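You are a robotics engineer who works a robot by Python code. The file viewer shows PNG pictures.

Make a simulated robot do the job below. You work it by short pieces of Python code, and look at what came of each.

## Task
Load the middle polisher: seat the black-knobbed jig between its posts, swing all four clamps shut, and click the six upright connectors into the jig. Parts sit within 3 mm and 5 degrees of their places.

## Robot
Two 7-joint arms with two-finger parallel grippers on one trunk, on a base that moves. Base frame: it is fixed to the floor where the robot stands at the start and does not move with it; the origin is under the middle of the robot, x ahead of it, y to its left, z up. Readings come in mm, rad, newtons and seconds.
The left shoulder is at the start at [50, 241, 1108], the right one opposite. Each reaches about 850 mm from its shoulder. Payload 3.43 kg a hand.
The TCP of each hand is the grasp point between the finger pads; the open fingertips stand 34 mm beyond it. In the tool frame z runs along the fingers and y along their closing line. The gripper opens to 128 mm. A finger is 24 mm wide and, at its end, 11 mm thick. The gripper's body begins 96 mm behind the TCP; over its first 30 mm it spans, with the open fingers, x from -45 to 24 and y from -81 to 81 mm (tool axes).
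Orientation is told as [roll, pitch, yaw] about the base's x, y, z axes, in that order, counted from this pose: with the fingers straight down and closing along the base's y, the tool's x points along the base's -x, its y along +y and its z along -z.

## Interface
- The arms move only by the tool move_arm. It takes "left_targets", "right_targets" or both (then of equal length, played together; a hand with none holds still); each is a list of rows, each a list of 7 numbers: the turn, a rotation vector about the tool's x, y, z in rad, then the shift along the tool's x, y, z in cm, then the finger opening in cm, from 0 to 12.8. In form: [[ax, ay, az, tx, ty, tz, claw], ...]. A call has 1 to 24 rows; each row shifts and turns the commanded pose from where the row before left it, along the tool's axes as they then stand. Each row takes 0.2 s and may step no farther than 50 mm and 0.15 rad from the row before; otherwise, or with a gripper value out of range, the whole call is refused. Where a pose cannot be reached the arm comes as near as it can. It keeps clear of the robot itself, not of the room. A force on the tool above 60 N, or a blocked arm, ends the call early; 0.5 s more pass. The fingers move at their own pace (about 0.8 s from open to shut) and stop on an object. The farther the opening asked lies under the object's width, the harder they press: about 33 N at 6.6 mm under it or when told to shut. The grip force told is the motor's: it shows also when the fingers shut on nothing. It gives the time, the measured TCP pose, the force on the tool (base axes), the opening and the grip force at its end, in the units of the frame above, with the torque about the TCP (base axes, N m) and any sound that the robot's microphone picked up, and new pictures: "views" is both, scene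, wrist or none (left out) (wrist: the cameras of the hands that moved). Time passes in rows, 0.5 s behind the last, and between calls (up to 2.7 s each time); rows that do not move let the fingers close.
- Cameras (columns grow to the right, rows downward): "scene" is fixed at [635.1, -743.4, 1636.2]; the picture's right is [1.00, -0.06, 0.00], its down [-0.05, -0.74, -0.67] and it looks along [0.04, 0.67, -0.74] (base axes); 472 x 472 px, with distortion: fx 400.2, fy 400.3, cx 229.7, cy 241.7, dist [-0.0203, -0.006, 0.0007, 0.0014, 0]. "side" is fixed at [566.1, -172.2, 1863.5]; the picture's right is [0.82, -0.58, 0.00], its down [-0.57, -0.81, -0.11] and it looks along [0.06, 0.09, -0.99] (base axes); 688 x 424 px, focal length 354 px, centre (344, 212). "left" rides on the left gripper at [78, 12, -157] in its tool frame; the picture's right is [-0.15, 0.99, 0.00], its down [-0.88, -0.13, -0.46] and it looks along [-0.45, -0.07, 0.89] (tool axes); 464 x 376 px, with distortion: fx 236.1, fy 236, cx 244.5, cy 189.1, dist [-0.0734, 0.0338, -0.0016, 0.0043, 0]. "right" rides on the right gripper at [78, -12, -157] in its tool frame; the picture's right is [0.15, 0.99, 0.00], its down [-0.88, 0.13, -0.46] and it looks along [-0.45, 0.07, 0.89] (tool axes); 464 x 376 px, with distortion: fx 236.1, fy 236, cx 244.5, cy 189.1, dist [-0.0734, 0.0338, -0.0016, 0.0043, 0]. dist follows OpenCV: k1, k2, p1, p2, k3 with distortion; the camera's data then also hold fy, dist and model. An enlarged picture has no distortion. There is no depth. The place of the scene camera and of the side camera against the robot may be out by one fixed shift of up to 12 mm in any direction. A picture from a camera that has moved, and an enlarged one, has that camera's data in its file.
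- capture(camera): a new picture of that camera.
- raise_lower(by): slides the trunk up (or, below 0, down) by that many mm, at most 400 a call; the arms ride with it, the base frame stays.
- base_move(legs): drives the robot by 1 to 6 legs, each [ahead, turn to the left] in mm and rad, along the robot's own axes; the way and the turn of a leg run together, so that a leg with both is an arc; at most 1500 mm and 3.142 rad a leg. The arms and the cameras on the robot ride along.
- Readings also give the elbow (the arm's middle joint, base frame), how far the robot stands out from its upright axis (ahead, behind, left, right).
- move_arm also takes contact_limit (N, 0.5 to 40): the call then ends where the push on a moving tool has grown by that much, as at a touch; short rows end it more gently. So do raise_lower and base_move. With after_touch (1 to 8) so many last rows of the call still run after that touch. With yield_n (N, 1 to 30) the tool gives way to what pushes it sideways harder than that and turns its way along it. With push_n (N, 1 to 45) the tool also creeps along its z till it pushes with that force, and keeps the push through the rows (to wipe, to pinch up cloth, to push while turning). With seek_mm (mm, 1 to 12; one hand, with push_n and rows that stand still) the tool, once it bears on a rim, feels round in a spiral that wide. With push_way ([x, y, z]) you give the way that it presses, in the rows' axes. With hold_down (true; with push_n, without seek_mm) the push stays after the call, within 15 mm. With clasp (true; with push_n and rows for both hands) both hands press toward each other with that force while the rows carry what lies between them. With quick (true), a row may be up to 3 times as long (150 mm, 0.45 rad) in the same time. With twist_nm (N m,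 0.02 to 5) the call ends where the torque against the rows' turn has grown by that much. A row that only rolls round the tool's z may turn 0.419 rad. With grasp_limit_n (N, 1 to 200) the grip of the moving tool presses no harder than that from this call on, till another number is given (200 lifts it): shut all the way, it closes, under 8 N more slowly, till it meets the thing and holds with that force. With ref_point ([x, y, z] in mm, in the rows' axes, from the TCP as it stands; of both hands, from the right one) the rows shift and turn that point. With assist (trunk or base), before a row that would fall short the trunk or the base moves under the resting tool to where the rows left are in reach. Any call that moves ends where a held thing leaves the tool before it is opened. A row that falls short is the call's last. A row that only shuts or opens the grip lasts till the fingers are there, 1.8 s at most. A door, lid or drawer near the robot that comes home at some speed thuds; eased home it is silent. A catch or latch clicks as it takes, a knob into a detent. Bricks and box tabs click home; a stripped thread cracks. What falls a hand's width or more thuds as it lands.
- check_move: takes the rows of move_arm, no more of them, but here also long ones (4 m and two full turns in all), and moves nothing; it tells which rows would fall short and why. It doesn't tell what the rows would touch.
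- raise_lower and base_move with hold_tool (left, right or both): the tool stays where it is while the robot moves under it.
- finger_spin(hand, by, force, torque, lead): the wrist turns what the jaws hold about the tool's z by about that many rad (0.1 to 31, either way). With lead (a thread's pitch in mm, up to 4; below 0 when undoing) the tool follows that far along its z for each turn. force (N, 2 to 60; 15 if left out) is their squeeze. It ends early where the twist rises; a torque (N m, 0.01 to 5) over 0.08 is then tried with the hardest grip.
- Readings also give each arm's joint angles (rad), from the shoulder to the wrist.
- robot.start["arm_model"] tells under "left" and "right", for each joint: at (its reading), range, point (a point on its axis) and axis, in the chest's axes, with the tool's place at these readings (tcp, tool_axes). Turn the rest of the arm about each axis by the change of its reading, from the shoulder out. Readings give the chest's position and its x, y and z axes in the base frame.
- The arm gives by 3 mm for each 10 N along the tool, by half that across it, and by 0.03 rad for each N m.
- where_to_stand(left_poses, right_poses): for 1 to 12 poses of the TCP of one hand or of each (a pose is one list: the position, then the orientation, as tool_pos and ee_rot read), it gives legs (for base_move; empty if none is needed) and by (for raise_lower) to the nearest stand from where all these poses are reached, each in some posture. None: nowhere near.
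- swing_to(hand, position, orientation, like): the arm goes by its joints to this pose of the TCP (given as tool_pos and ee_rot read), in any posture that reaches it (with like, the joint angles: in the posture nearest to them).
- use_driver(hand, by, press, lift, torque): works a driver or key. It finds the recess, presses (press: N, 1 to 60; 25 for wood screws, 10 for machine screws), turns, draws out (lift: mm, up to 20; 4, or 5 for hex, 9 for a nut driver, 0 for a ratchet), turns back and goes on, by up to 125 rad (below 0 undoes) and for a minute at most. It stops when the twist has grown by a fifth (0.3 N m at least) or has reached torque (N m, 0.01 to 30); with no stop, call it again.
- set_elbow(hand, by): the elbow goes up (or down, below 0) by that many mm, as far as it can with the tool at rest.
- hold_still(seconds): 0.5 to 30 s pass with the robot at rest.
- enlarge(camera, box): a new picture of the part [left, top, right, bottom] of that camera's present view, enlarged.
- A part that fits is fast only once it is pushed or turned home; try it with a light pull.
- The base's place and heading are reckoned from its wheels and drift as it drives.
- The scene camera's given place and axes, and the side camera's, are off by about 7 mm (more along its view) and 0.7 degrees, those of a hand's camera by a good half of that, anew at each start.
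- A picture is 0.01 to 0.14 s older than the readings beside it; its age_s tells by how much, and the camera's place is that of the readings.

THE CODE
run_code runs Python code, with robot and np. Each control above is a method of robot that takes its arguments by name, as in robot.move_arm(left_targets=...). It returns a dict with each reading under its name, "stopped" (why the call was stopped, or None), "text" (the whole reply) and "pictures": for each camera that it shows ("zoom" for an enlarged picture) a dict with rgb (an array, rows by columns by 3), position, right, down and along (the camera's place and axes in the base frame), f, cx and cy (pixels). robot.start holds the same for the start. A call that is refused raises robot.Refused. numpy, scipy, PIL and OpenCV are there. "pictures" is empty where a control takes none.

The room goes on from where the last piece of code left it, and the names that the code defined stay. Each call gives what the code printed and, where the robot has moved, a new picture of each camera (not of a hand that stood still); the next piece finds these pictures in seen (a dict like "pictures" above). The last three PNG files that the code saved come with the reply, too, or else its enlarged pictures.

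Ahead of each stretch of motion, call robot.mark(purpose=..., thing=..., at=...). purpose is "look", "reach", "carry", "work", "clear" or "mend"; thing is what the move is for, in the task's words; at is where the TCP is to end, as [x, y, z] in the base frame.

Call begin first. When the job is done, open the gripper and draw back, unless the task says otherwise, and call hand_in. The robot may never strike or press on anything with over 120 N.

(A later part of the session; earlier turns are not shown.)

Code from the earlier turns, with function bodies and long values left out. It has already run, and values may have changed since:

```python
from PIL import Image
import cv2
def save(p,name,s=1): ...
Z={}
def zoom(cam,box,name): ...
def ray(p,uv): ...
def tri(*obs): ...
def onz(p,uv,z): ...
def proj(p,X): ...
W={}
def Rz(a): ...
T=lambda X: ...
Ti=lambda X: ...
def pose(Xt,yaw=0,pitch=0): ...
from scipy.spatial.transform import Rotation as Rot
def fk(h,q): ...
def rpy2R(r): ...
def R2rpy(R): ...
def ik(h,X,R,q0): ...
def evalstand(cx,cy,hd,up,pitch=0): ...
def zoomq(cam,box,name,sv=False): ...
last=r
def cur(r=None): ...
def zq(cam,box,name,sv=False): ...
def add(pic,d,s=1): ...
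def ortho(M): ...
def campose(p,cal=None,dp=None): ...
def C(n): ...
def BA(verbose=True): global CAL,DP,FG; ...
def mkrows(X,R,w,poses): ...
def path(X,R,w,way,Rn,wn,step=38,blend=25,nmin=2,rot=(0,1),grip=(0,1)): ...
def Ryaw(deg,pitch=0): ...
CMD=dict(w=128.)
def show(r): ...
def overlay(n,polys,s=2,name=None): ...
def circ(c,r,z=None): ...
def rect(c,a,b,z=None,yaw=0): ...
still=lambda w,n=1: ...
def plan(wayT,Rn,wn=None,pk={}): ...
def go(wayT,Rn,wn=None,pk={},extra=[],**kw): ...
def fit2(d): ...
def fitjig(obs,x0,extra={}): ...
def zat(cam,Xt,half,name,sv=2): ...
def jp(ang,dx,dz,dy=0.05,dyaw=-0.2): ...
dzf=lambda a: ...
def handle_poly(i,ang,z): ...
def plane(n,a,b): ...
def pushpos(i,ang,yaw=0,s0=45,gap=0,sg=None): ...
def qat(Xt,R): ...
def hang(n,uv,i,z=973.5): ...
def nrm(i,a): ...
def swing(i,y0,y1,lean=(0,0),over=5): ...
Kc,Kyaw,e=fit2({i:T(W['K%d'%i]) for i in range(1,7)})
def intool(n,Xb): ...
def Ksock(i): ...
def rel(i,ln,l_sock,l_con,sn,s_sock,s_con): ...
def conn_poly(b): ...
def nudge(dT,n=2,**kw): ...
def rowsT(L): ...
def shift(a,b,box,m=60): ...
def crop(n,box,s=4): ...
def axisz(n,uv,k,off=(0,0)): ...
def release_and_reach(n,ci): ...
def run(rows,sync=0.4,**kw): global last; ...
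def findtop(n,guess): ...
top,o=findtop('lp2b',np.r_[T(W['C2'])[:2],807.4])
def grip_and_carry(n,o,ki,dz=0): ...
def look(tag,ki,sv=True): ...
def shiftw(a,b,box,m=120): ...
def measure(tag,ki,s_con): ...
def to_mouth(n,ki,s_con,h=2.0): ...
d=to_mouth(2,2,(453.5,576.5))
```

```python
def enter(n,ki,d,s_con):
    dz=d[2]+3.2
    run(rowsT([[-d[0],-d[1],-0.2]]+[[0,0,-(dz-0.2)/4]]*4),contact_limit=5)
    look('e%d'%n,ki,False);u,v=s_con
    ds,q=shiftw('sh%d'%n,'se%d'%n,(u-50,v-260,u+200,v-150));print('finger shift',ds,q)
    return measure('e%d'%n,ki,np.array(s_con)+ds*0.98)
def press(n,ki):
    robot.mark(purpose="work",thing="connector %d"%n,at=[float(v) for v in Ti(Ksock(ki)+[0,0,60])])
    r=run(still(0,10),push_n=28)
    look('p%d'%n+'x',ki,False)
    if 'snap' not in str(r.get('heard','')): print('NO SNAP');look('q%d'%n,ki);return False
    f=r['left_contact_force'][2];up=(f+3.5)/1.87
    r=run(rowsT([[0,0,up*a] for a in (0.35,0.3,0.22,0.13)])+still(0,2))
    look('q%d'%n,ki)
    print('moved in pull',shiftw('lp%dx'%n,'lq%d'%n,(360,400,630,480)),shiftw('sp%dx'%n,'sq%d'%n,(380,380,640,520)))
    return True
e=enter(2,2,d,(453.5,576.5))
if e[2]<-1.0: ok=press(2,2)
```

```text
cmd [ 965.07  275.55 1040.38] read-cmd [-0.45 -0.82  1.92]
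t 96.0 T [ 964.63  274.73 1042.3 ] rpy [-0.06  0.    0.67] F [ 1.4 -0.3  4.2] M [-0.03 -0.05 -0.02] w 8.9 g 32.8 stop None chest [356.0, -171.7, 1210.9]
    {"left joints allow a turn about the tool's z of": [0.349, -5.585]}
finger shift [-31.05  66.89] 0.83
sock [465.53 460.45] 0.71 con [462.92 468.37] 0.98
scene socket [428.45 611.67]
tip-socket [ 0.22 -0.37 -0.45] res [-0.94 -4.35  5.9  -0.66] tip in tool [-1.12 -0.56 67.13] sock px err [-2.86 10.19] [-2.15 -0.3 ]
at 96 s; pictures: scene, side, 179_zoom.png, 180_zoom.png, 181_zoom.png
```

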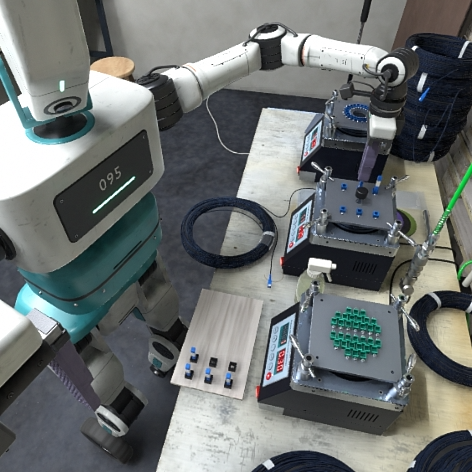

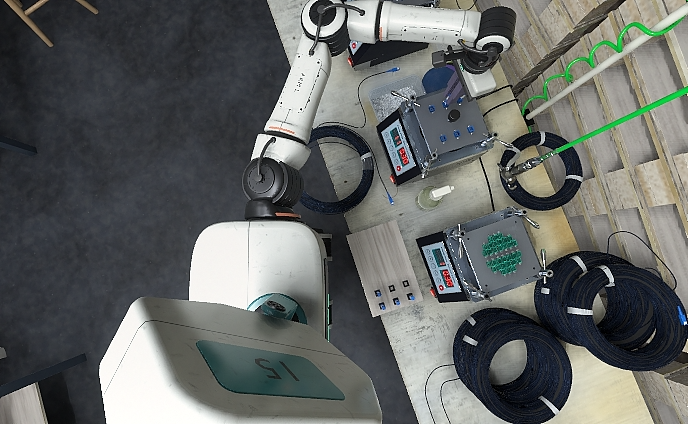

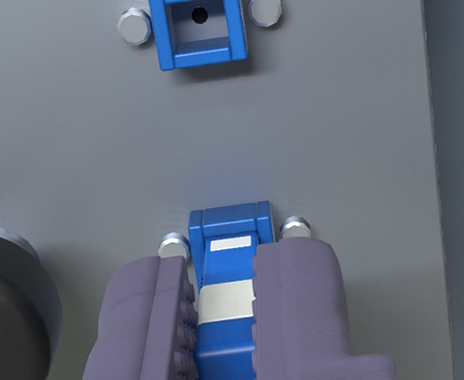

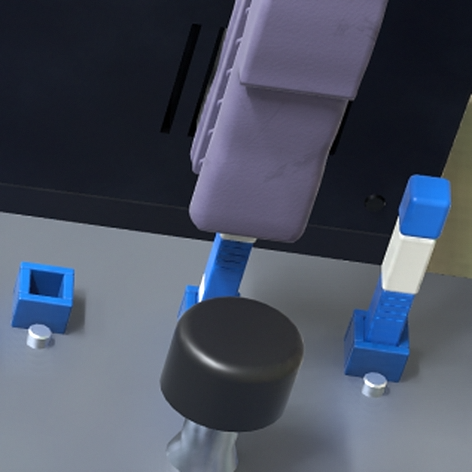

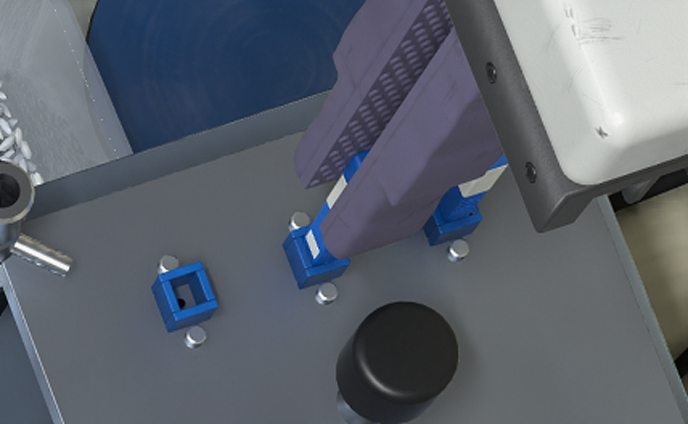

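```python
Image.fromarray(np.vstack([np.hstack([crop('le2',(360,380,560,580),7),crop('l19',(360,372,560,572),7)]),np.hstack([crop('de2',(540,400,740,600),7),crop('d19',(550,400,750,600),7)])])).save('c.png')
Image.fromarray(np.hstack([crop('se2',(330,470,530,670),7),crop('s19',(324,455,524,655),7)])).save('c2.png')
print(shiftw('sh2','se2',(440,385,560,480)),shiftw('dh2','de2',(636,424,680,500)))
```

```text
(array([-57.97, -64.38]), 0.61) (array([-32.31,  27.08]), 0.92)
at 96 s; pictures: c.png, c2.png
```

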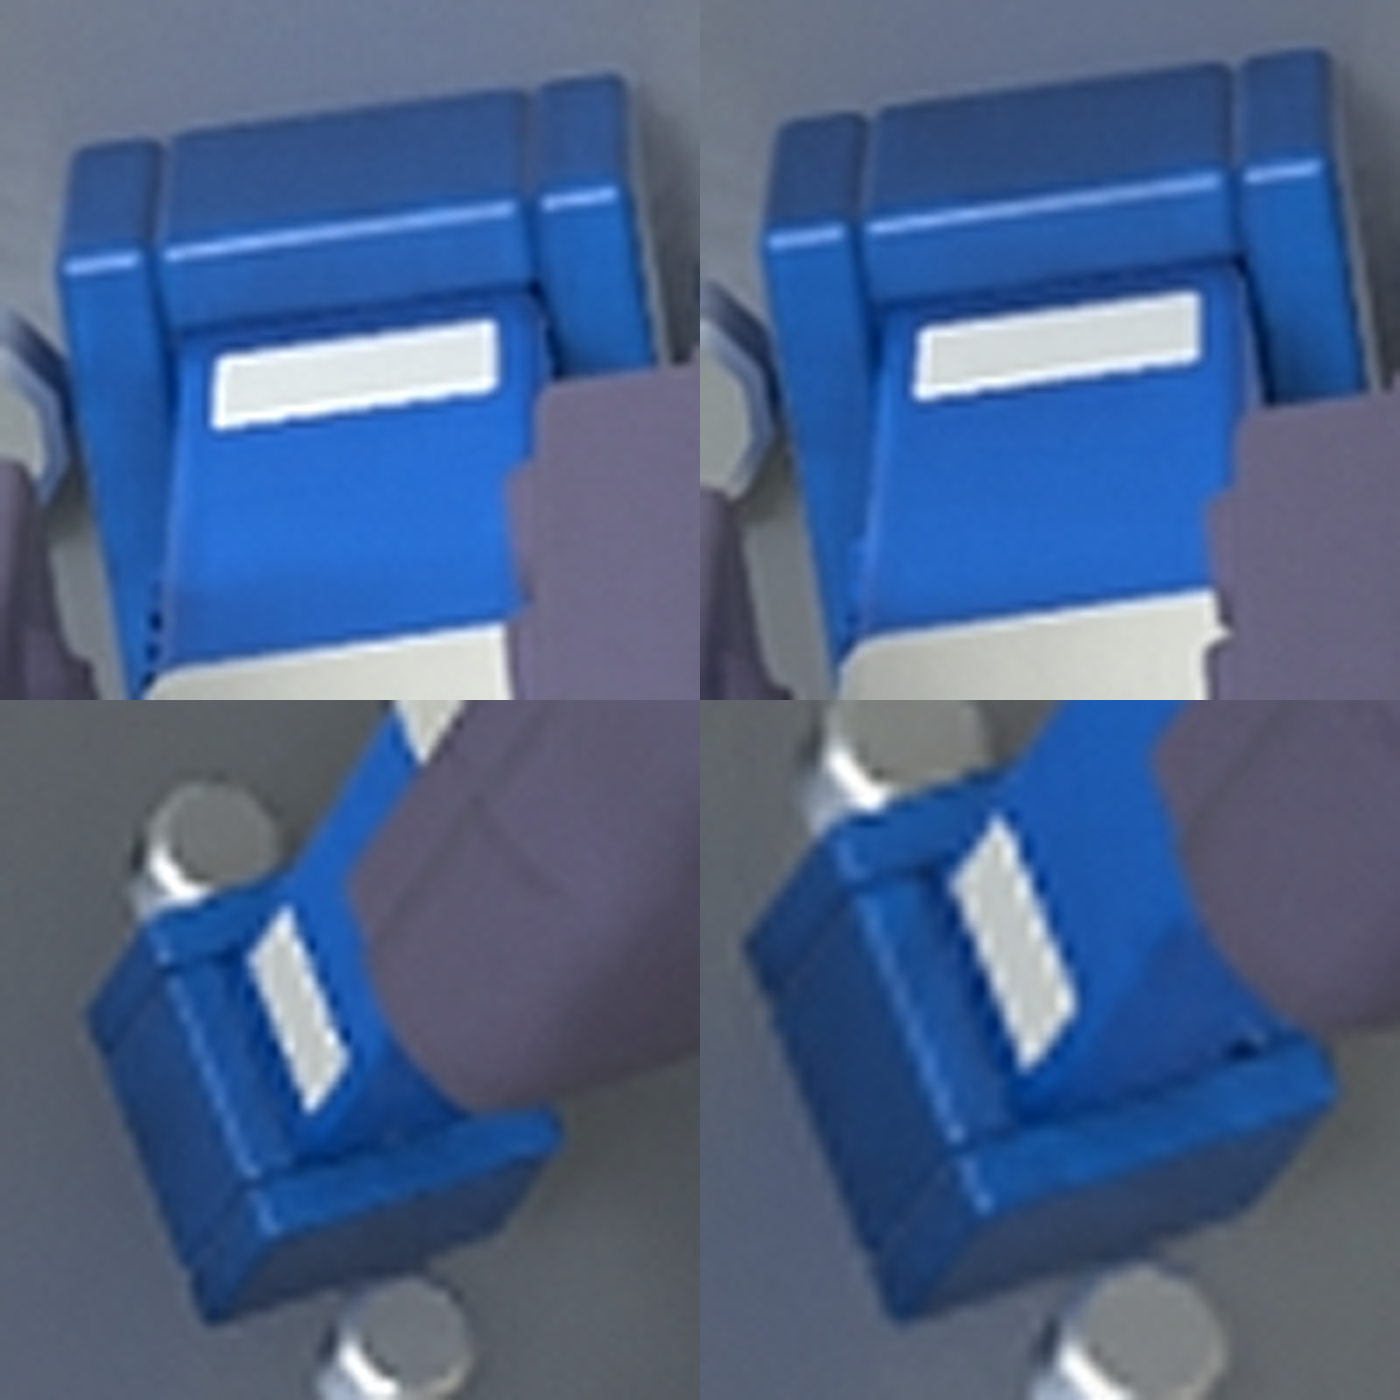

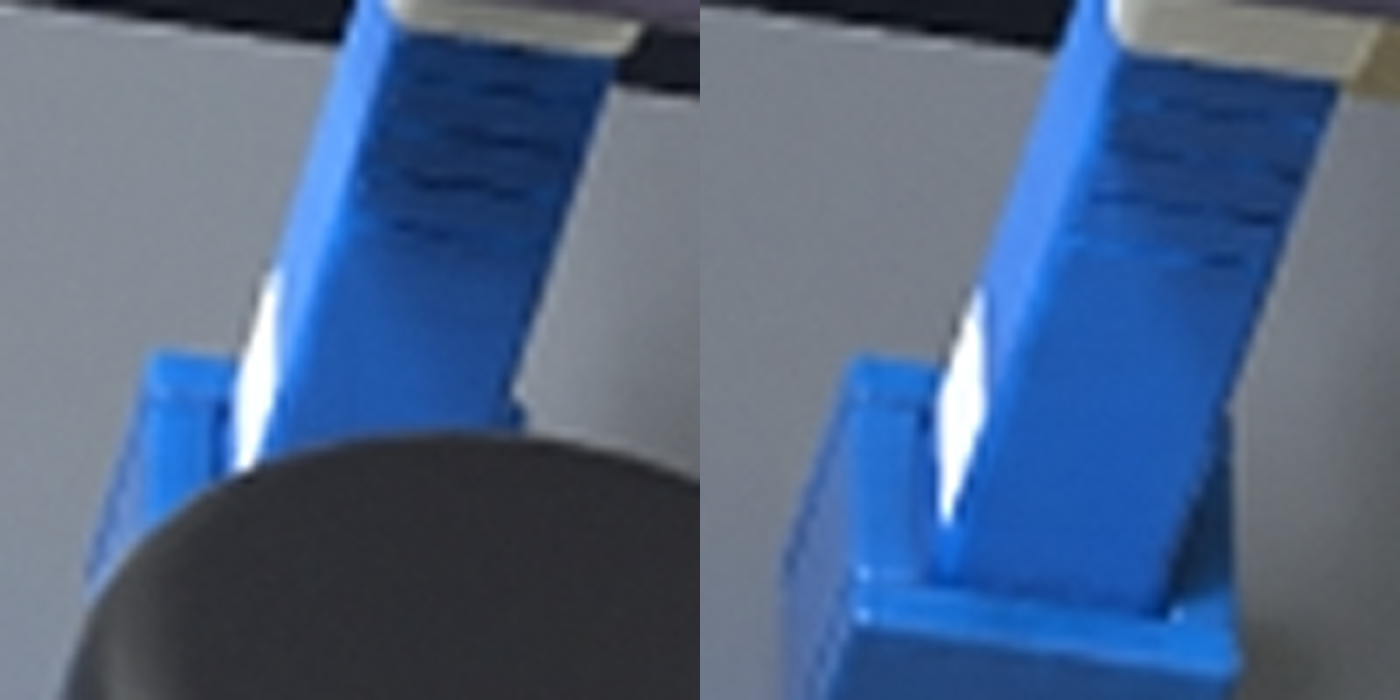

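```python
ok=press(2,2)
```

```text
cmd [ 964.89  275.23 1041.15] read-cmd [-0.73 -1.37 -6.15]
t 98.1 T [ 964.16  273.86 1035.  ] rpy [ 0.23 -0.46  0.73] F [-1.5  2.7 27.6] M [0.16 0.07 0.  ] w 8.9 g 32.9 stop None chest [353.1, -171.1, 1210.6]
    {'left_mean force': [-0.27, 1.93, 21.24], "left joints allow a turn about the tool's z of": [0.349, -5.585], 'heard': 'snap'}
cmd [ 964.16  273.86 1051.63] read-cmd [  0.28   2.18 -16.03]
t 99.4 T [ 964.44  276.04 1035.6 ] rpy [-0.23 -0.06  0.56] F [ 1.7 -3.5 -4.5] M [-0.19 -0.04 -0.02] w 8.9 g 32.8 stop None chest [354.9, -171.7, 1209.6]
    {'left_mean force': [-0.21, -2.76, -4.18], "left joints allow a turn about the tool's z of": [0.349, -5.585]}
moved in pull (array([-1.14, -0.38]), 0.99) (array([ 3.01, -0.5 ]), 0.99)
at 99 s; pictures: scene, left, side, lq2.png, sq2.png, dq2.png
```

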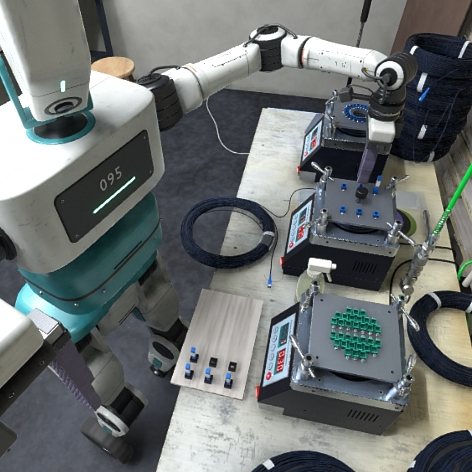

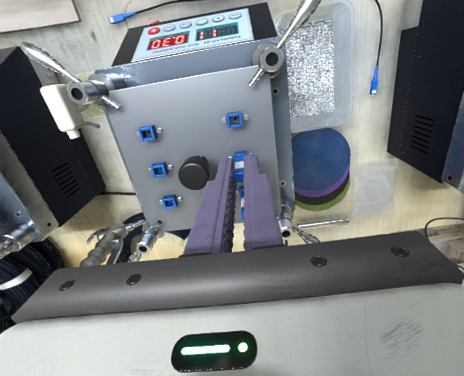

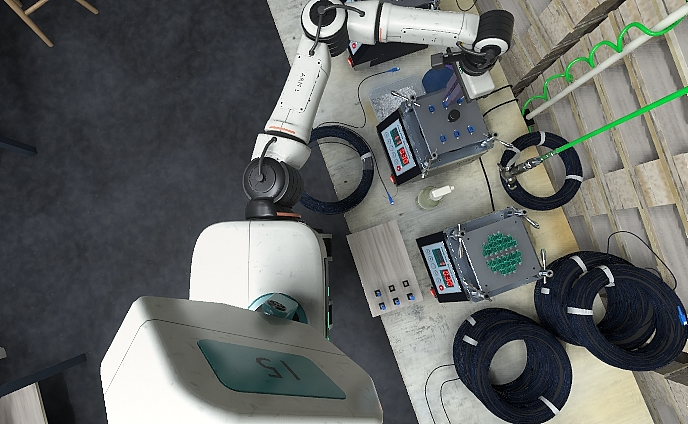

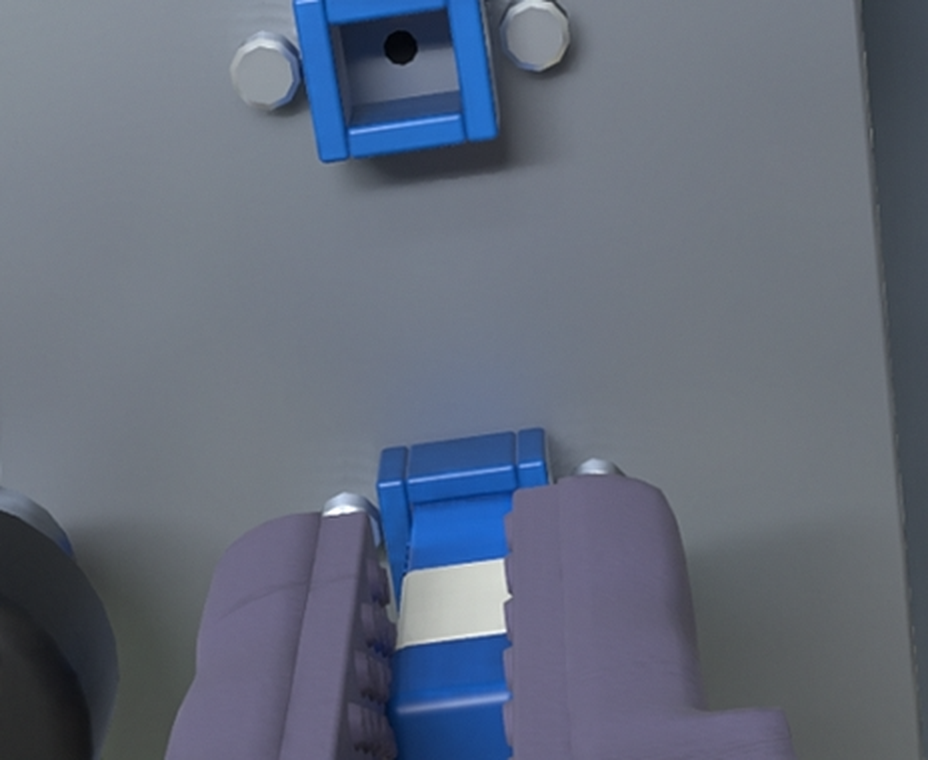

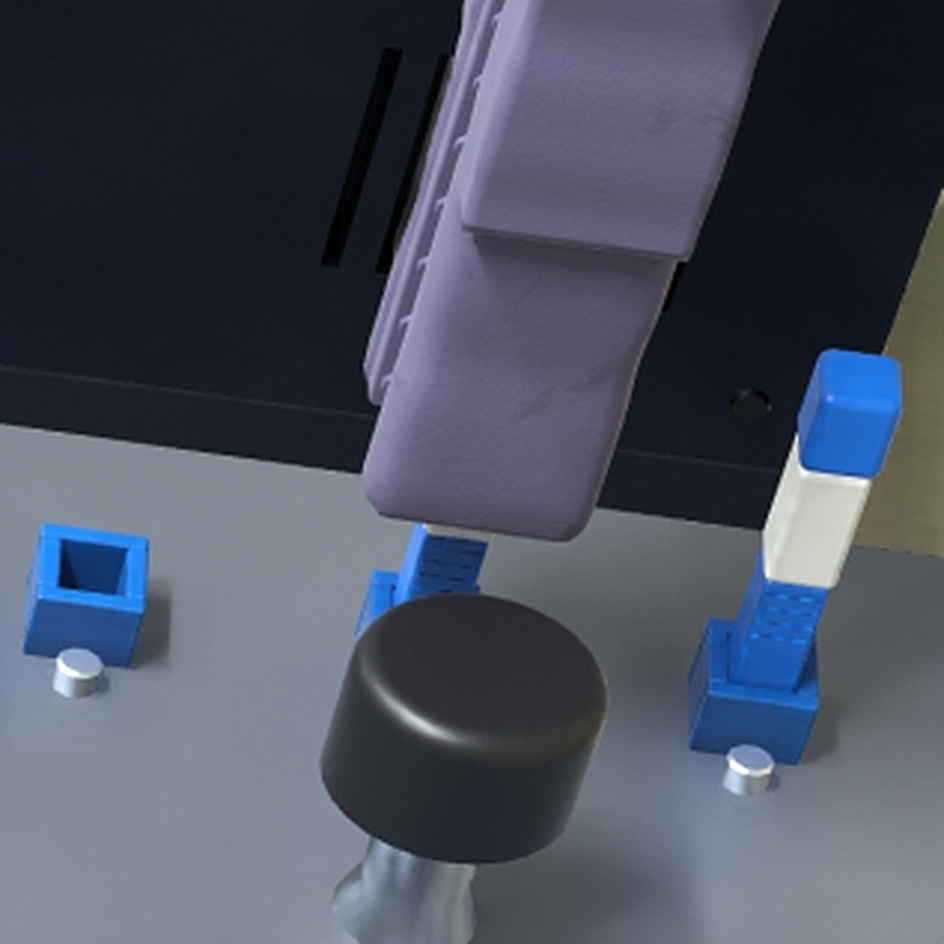

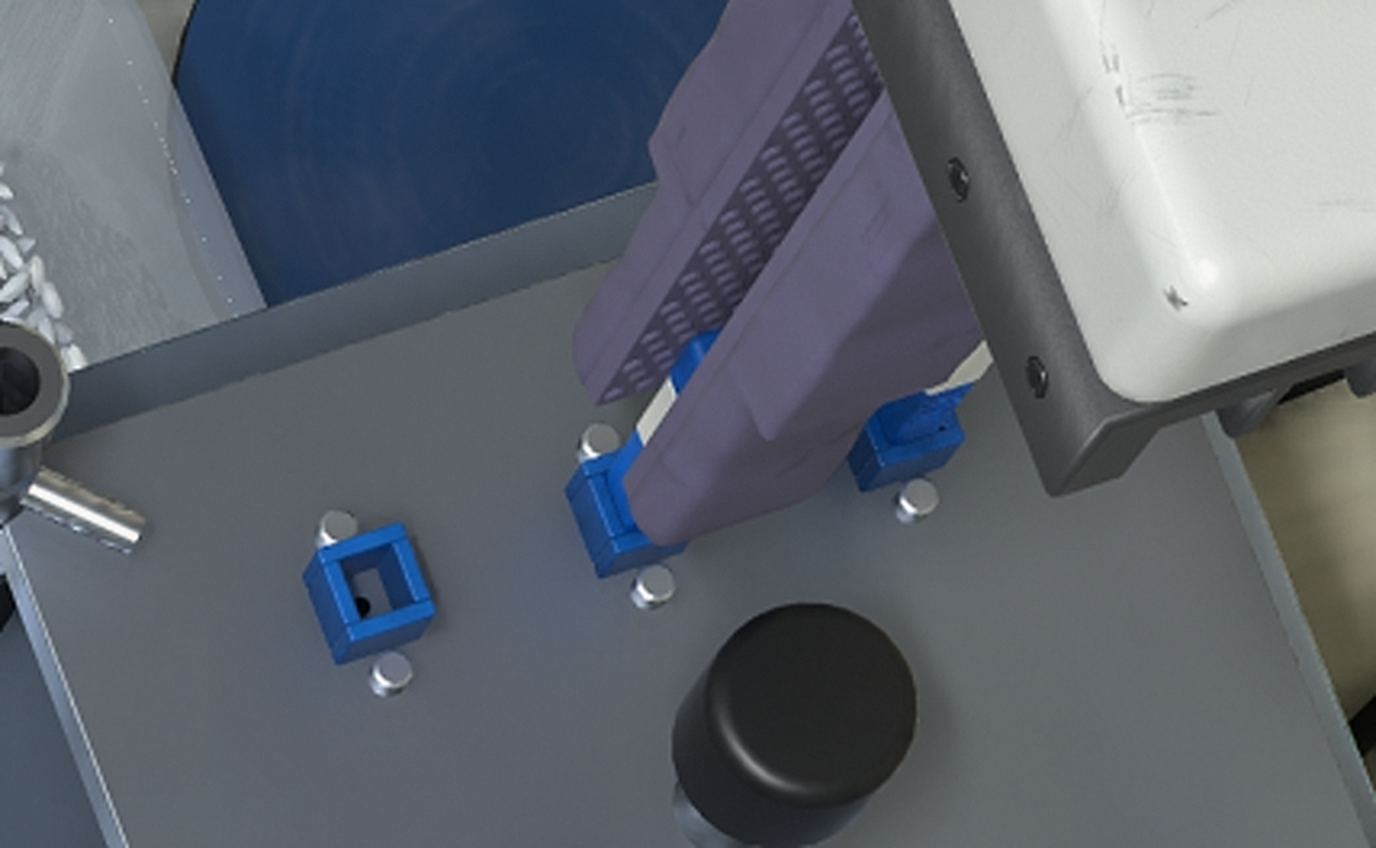

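```python
def release_and_reach(n,ci):
    c=T(cur()[0])
    robot.mark(purpose="clear",thing="connector %d"%(n-1),at=[float(v) for v in Ti(c+[0,0,40])])
    run(still(22,1),sync=1)
    c=T(CMD['X']);g=np.r_[T(W['C%d'%ci])[:2],825.8]+[0,0.8,0]
    robot.mark(purpose="reach",thing="connector %d"%n,at=[float(v) for v in Ti(g)])
    rows=plan([c+[0,0,52],[780,60,1060],[g[0],g[1],905],g+[0,0,24]],Ryaw(0),22,dict(step=40,blend=13,rot=(0.1,0.7)))
    t=robot.check_move(left_targets=rows)['text']
    if 'every row' not in t: print(t);return
    run(rows)
    zq('left',[175,105,305,215],'lp%d'%n,0);top,o=findtop('lp%d'%n,np.r_[g[:2],807.4])
    v=np.array([o[0]+0.5,o[1]+0.3,o[2]-18.5])/10
    run([[0,0,0,v[0]*0.7,v[1]*0.7,v[2]*0.35,2.2],[0,0,0,v[0]*0.3,v[1]*0.3,v[2]*0.4,2.2],[0,0,0,0,0,v[2]*0.25,2.2]])
    zq('left',[175,105,305,215],'lp%db'%n,1.5);top,o=findtop('lp%db'%n,np.r_[g[:2],807.4])
    return o
o=release_and_reach(3,1)
_=zq('scene',[285,140,425,280],'s25',1.5)
```

```text
cmd [ 964.44  276.04 1035.6 ] read-cmd [0.07 0.12 0.2 ]
t 100.6 T [ 964.5   276.16 1035.8 ] rpy [-0.34 -0.06  0.67] F [-0.3  0.   0.2] M [ 0.02 -0.02  0.02] w 21.9 g 0.0 stop None chest [354.4, -171.5, 1209.7]
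    {'left_mean force': [-0.02, 0.08, 0.1], "left joints allow a turn about the tool's z of": [0.349, -5.585]}
cmd [ 653.52 -156.45  849.8 ] read-cmd [-0.71 -1.49  0.7 ]
t 105.3 T [ 652.8  -157.94  850.5 ] rpy [-0.17  0.11  0.27] F [ 0.2 -1.2  0.4] M [ 0.02 -0.01 -0.03] w 21.9 g 0.1 stop None chest [355.6, -171.5, 1209.1]
    {"left joints allow a turn about the tool's z of": [2.094, -4.189]}
top [ 653.22 -157.75  807.4 ] in tool [-0.5   0.31 43.1 ] score 556
cmd [ 652.92 -157.07  825.76] read-cmd [0.74 0.43 2.14]
t 106.3 T [ 653.66 -156.63  827.9 ] rpy [-0.11  0.11  0.21] F [-0.6  0.5 -0.7] M [0.03 0.02 0.02] w 21.9 g 0.0 stop None chest [355.6, -171.5, 1209.1]
    {"left joints allow a turn about the tool's z of": [2.094, -4.363]}
top [ 654.92 -157.25  807.4 ] in tool [-1.3  -0.58 20.5 ] score 570
at 106 s; pictures: scene, left, side, lp3b.png, s25.png
```

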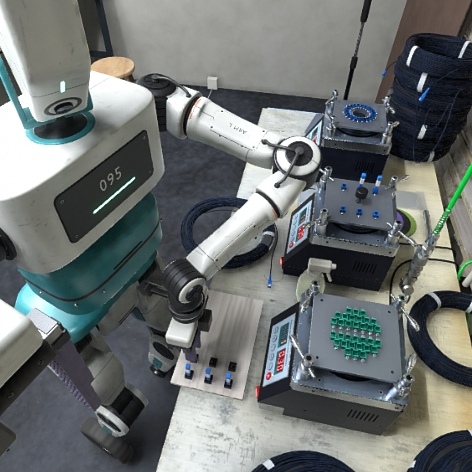

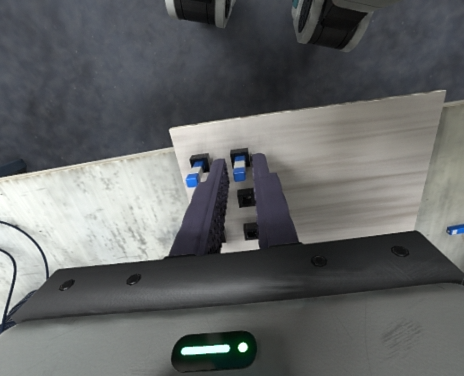

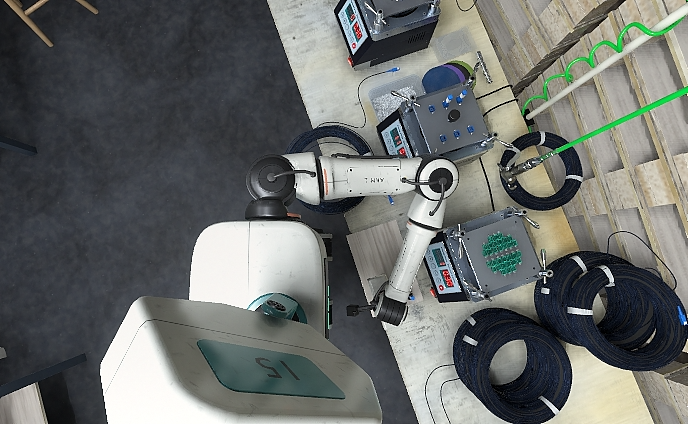

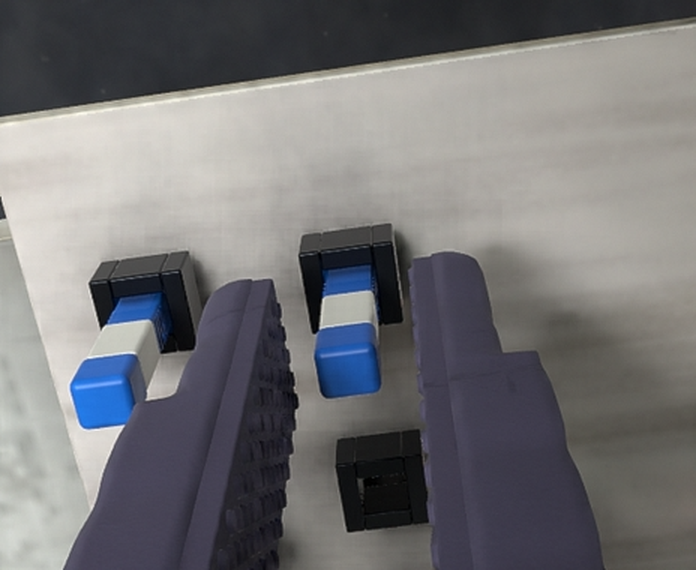

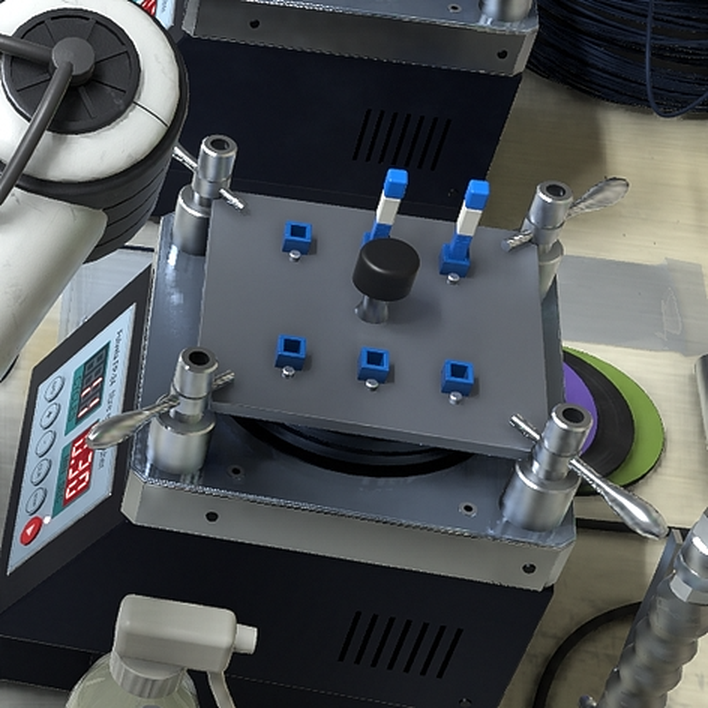

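```python
grip_and_carry(3,o+[-0.7,0,0],1)
```

```text
cmd [ 653.22 -157.18  826.62] read-cmd [-0.73 -0.75  0.18]
t 107.5 T [ 652.49 -157.93  826.8 ] rpy [-0.11  0.11  0.21] F [-0.1  0.5 -0.3] M [ 0.   -0.01 -0.01] w 8.7 g 33.1 stop None chest [355.6, -171.5, 1209.1]
    {'left_mean force': [-0.11, -0.43, 0.03], "left joints allow a turn about the tool's z of": [2.094, -4.363]}
cmd [ 925.54  274.11 1053.  ] read-cmd [-0.31  1.54 -1.1 ]
t 112.4 T [ 925.23  275.66 1051.9 ] rpy [0.17 0.23 0.73] F [-0.2 -0.1  0.7] M [0.02 0.06 0.01] w 8.7 g 33.5 stop None chest [356.0, -170.8, 1210.9]
    {"left joints allow a turn about the tool's z of": [0.349, -5.411]}
at 112 s; pictures: scene, left, side, lh3.png, sh3.png, dh3.png
```

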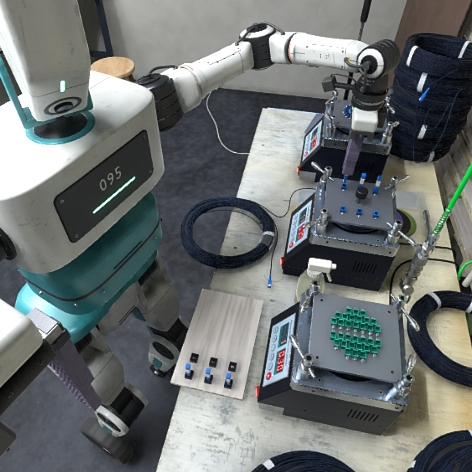

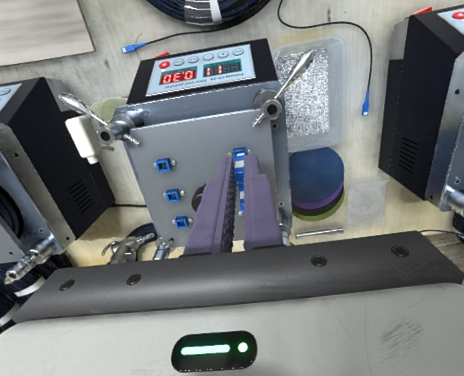

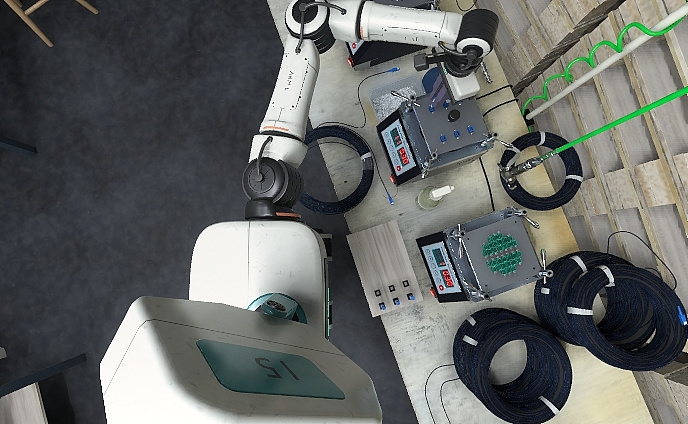

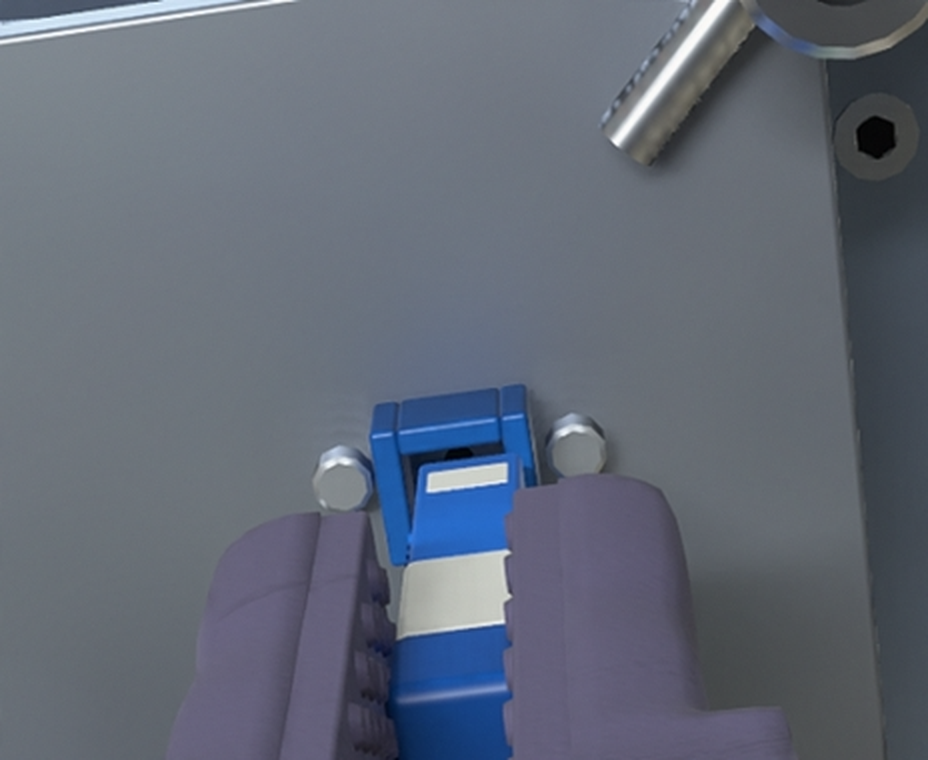

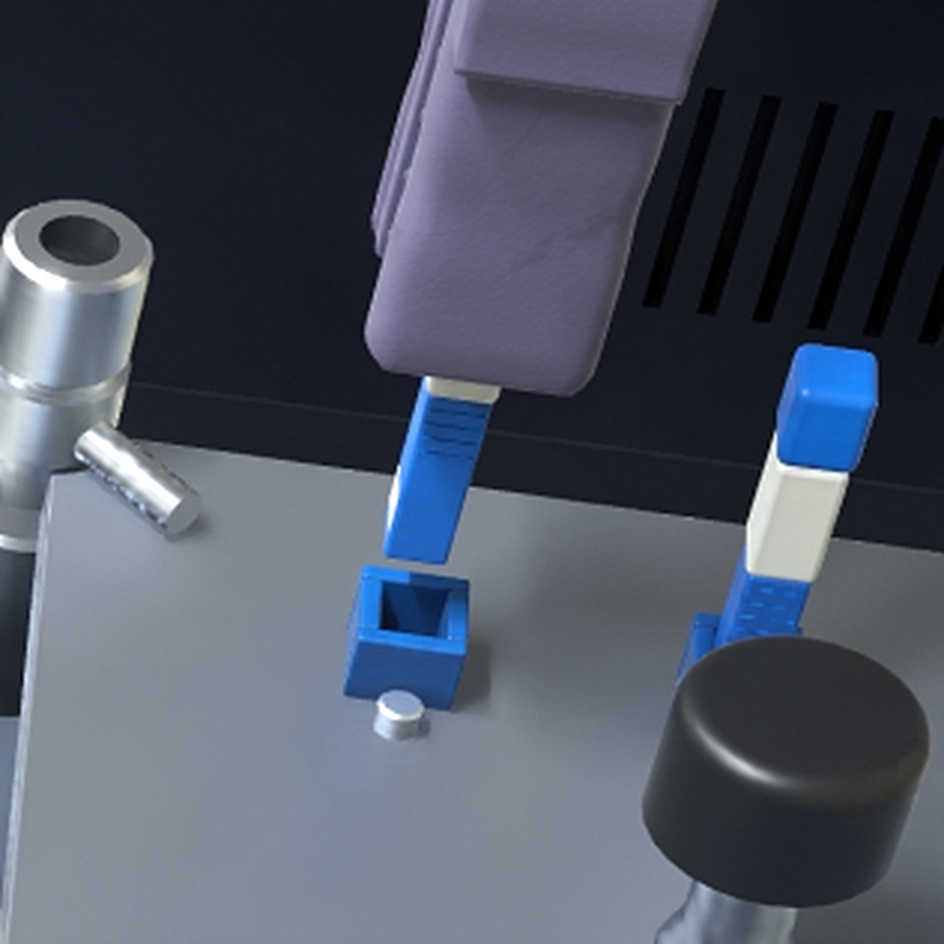

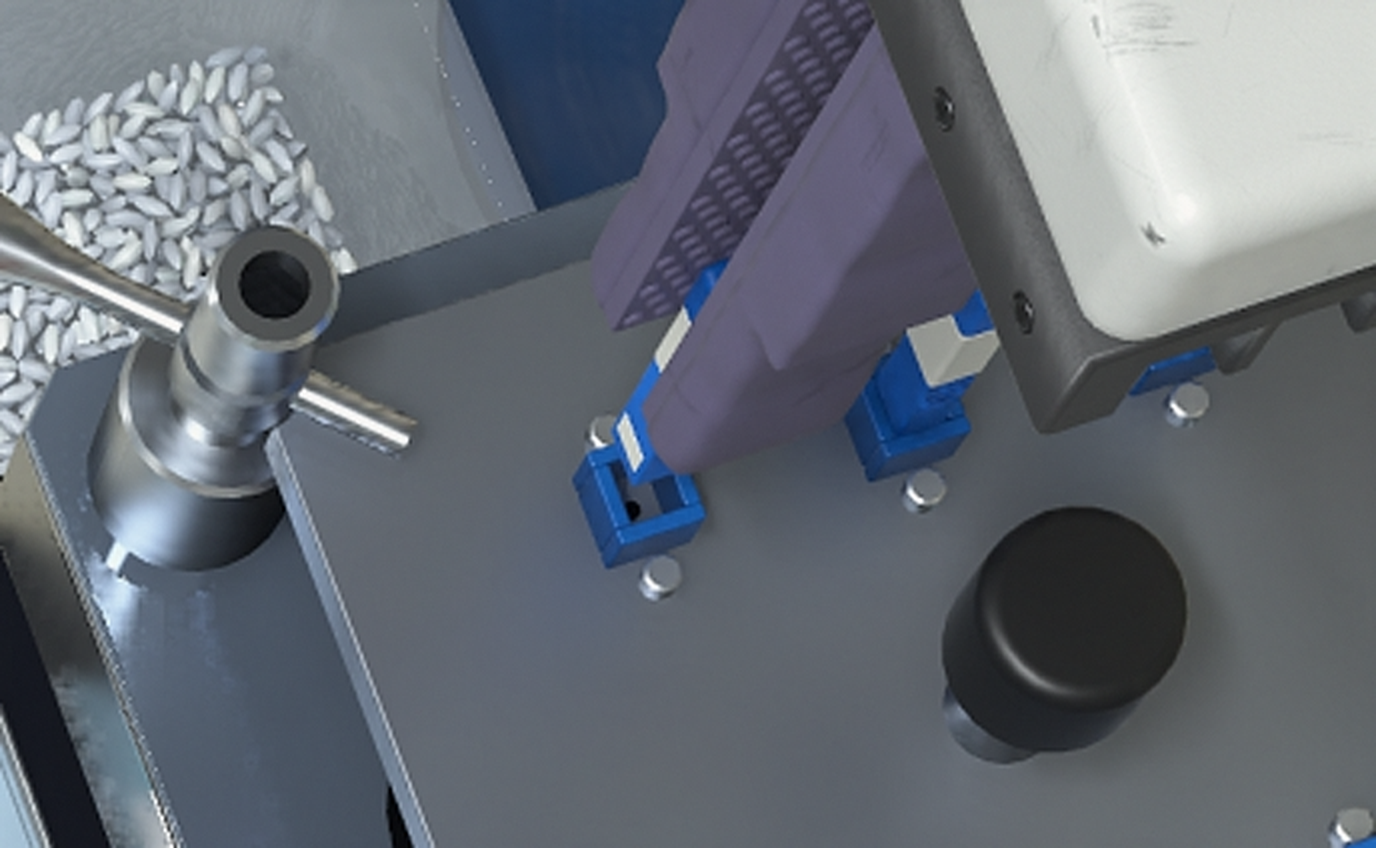

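```python
def measure(tag,ki,s_con):
    a,qa=shiftw('l17','l'+tag,(370,312,550,378));b,qb=shiftw('l17','l'+tag,(416,456,510,500),50)
    print('sock',a+(464,386.5),qa,'con',b+(464,451),qb)
    ss_=proj(C('s'+tag),Ti(Ksock(ki)))[0]*2+SOFF;print('scene socket',ss_,'con',s_con)
    return rel(ki,'l'+tag,a+(464,386.5)+(0,0 if tag[0]=='h' else 1.2),b+(464,451),'s'+tag,ss_,np.array(s_con))
SOFF=np.array([2.15,0.3])
sc3=(415.5,560);d=to_mouth(3,1,sc3)
```

```text
sock [455.04 447.06] 0.97 con [469.27 458.85] 0.99
scene socket [416.28 605.36] con (415.5, 560)
tip-socket [-1.88  1.59  8.79] res [-0.   -0.01  0.02 -0.  ] tip in tool [-0.7  -0.17 67.49] sock px err [-6.11  8.43] [-2.15 -0.3 ]
cmd [ 927.17  273.76 1045.33] read-cmd [ 1.31 -1.19  2.27]
t 113.4 T [ 928.48  272.57 1047.6 ] rpy [0.06 0.23 0.73] F [0.2 0.8 0.6] M [-0.01 -0.    0.  ] w 8.7 g 32.2 stop None chest [356.0, -170.8, 1210.9]
    {"left joints allow a turn about the tool's z of": [0.349, -5.411]}
finger shift [ 7.31 60.74] 0.99
sock [478.13 437.76] 0.96 con [469.04 458.87] 0.99
scene socket [416.28 605.36] con [422.66 619.53]
tip-socket [ 0.57 -0.87  2.38] res [-0.25 -1.01  1.38 -0.17] tip in tool [ 0.08  0.6  69.6 ] sock px err [ 2.46 -8.87] [-2.15 -0.3 ]
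at 113 s; pictures: scene, left, side, lm3.png, sm3.png, dm3.png
```

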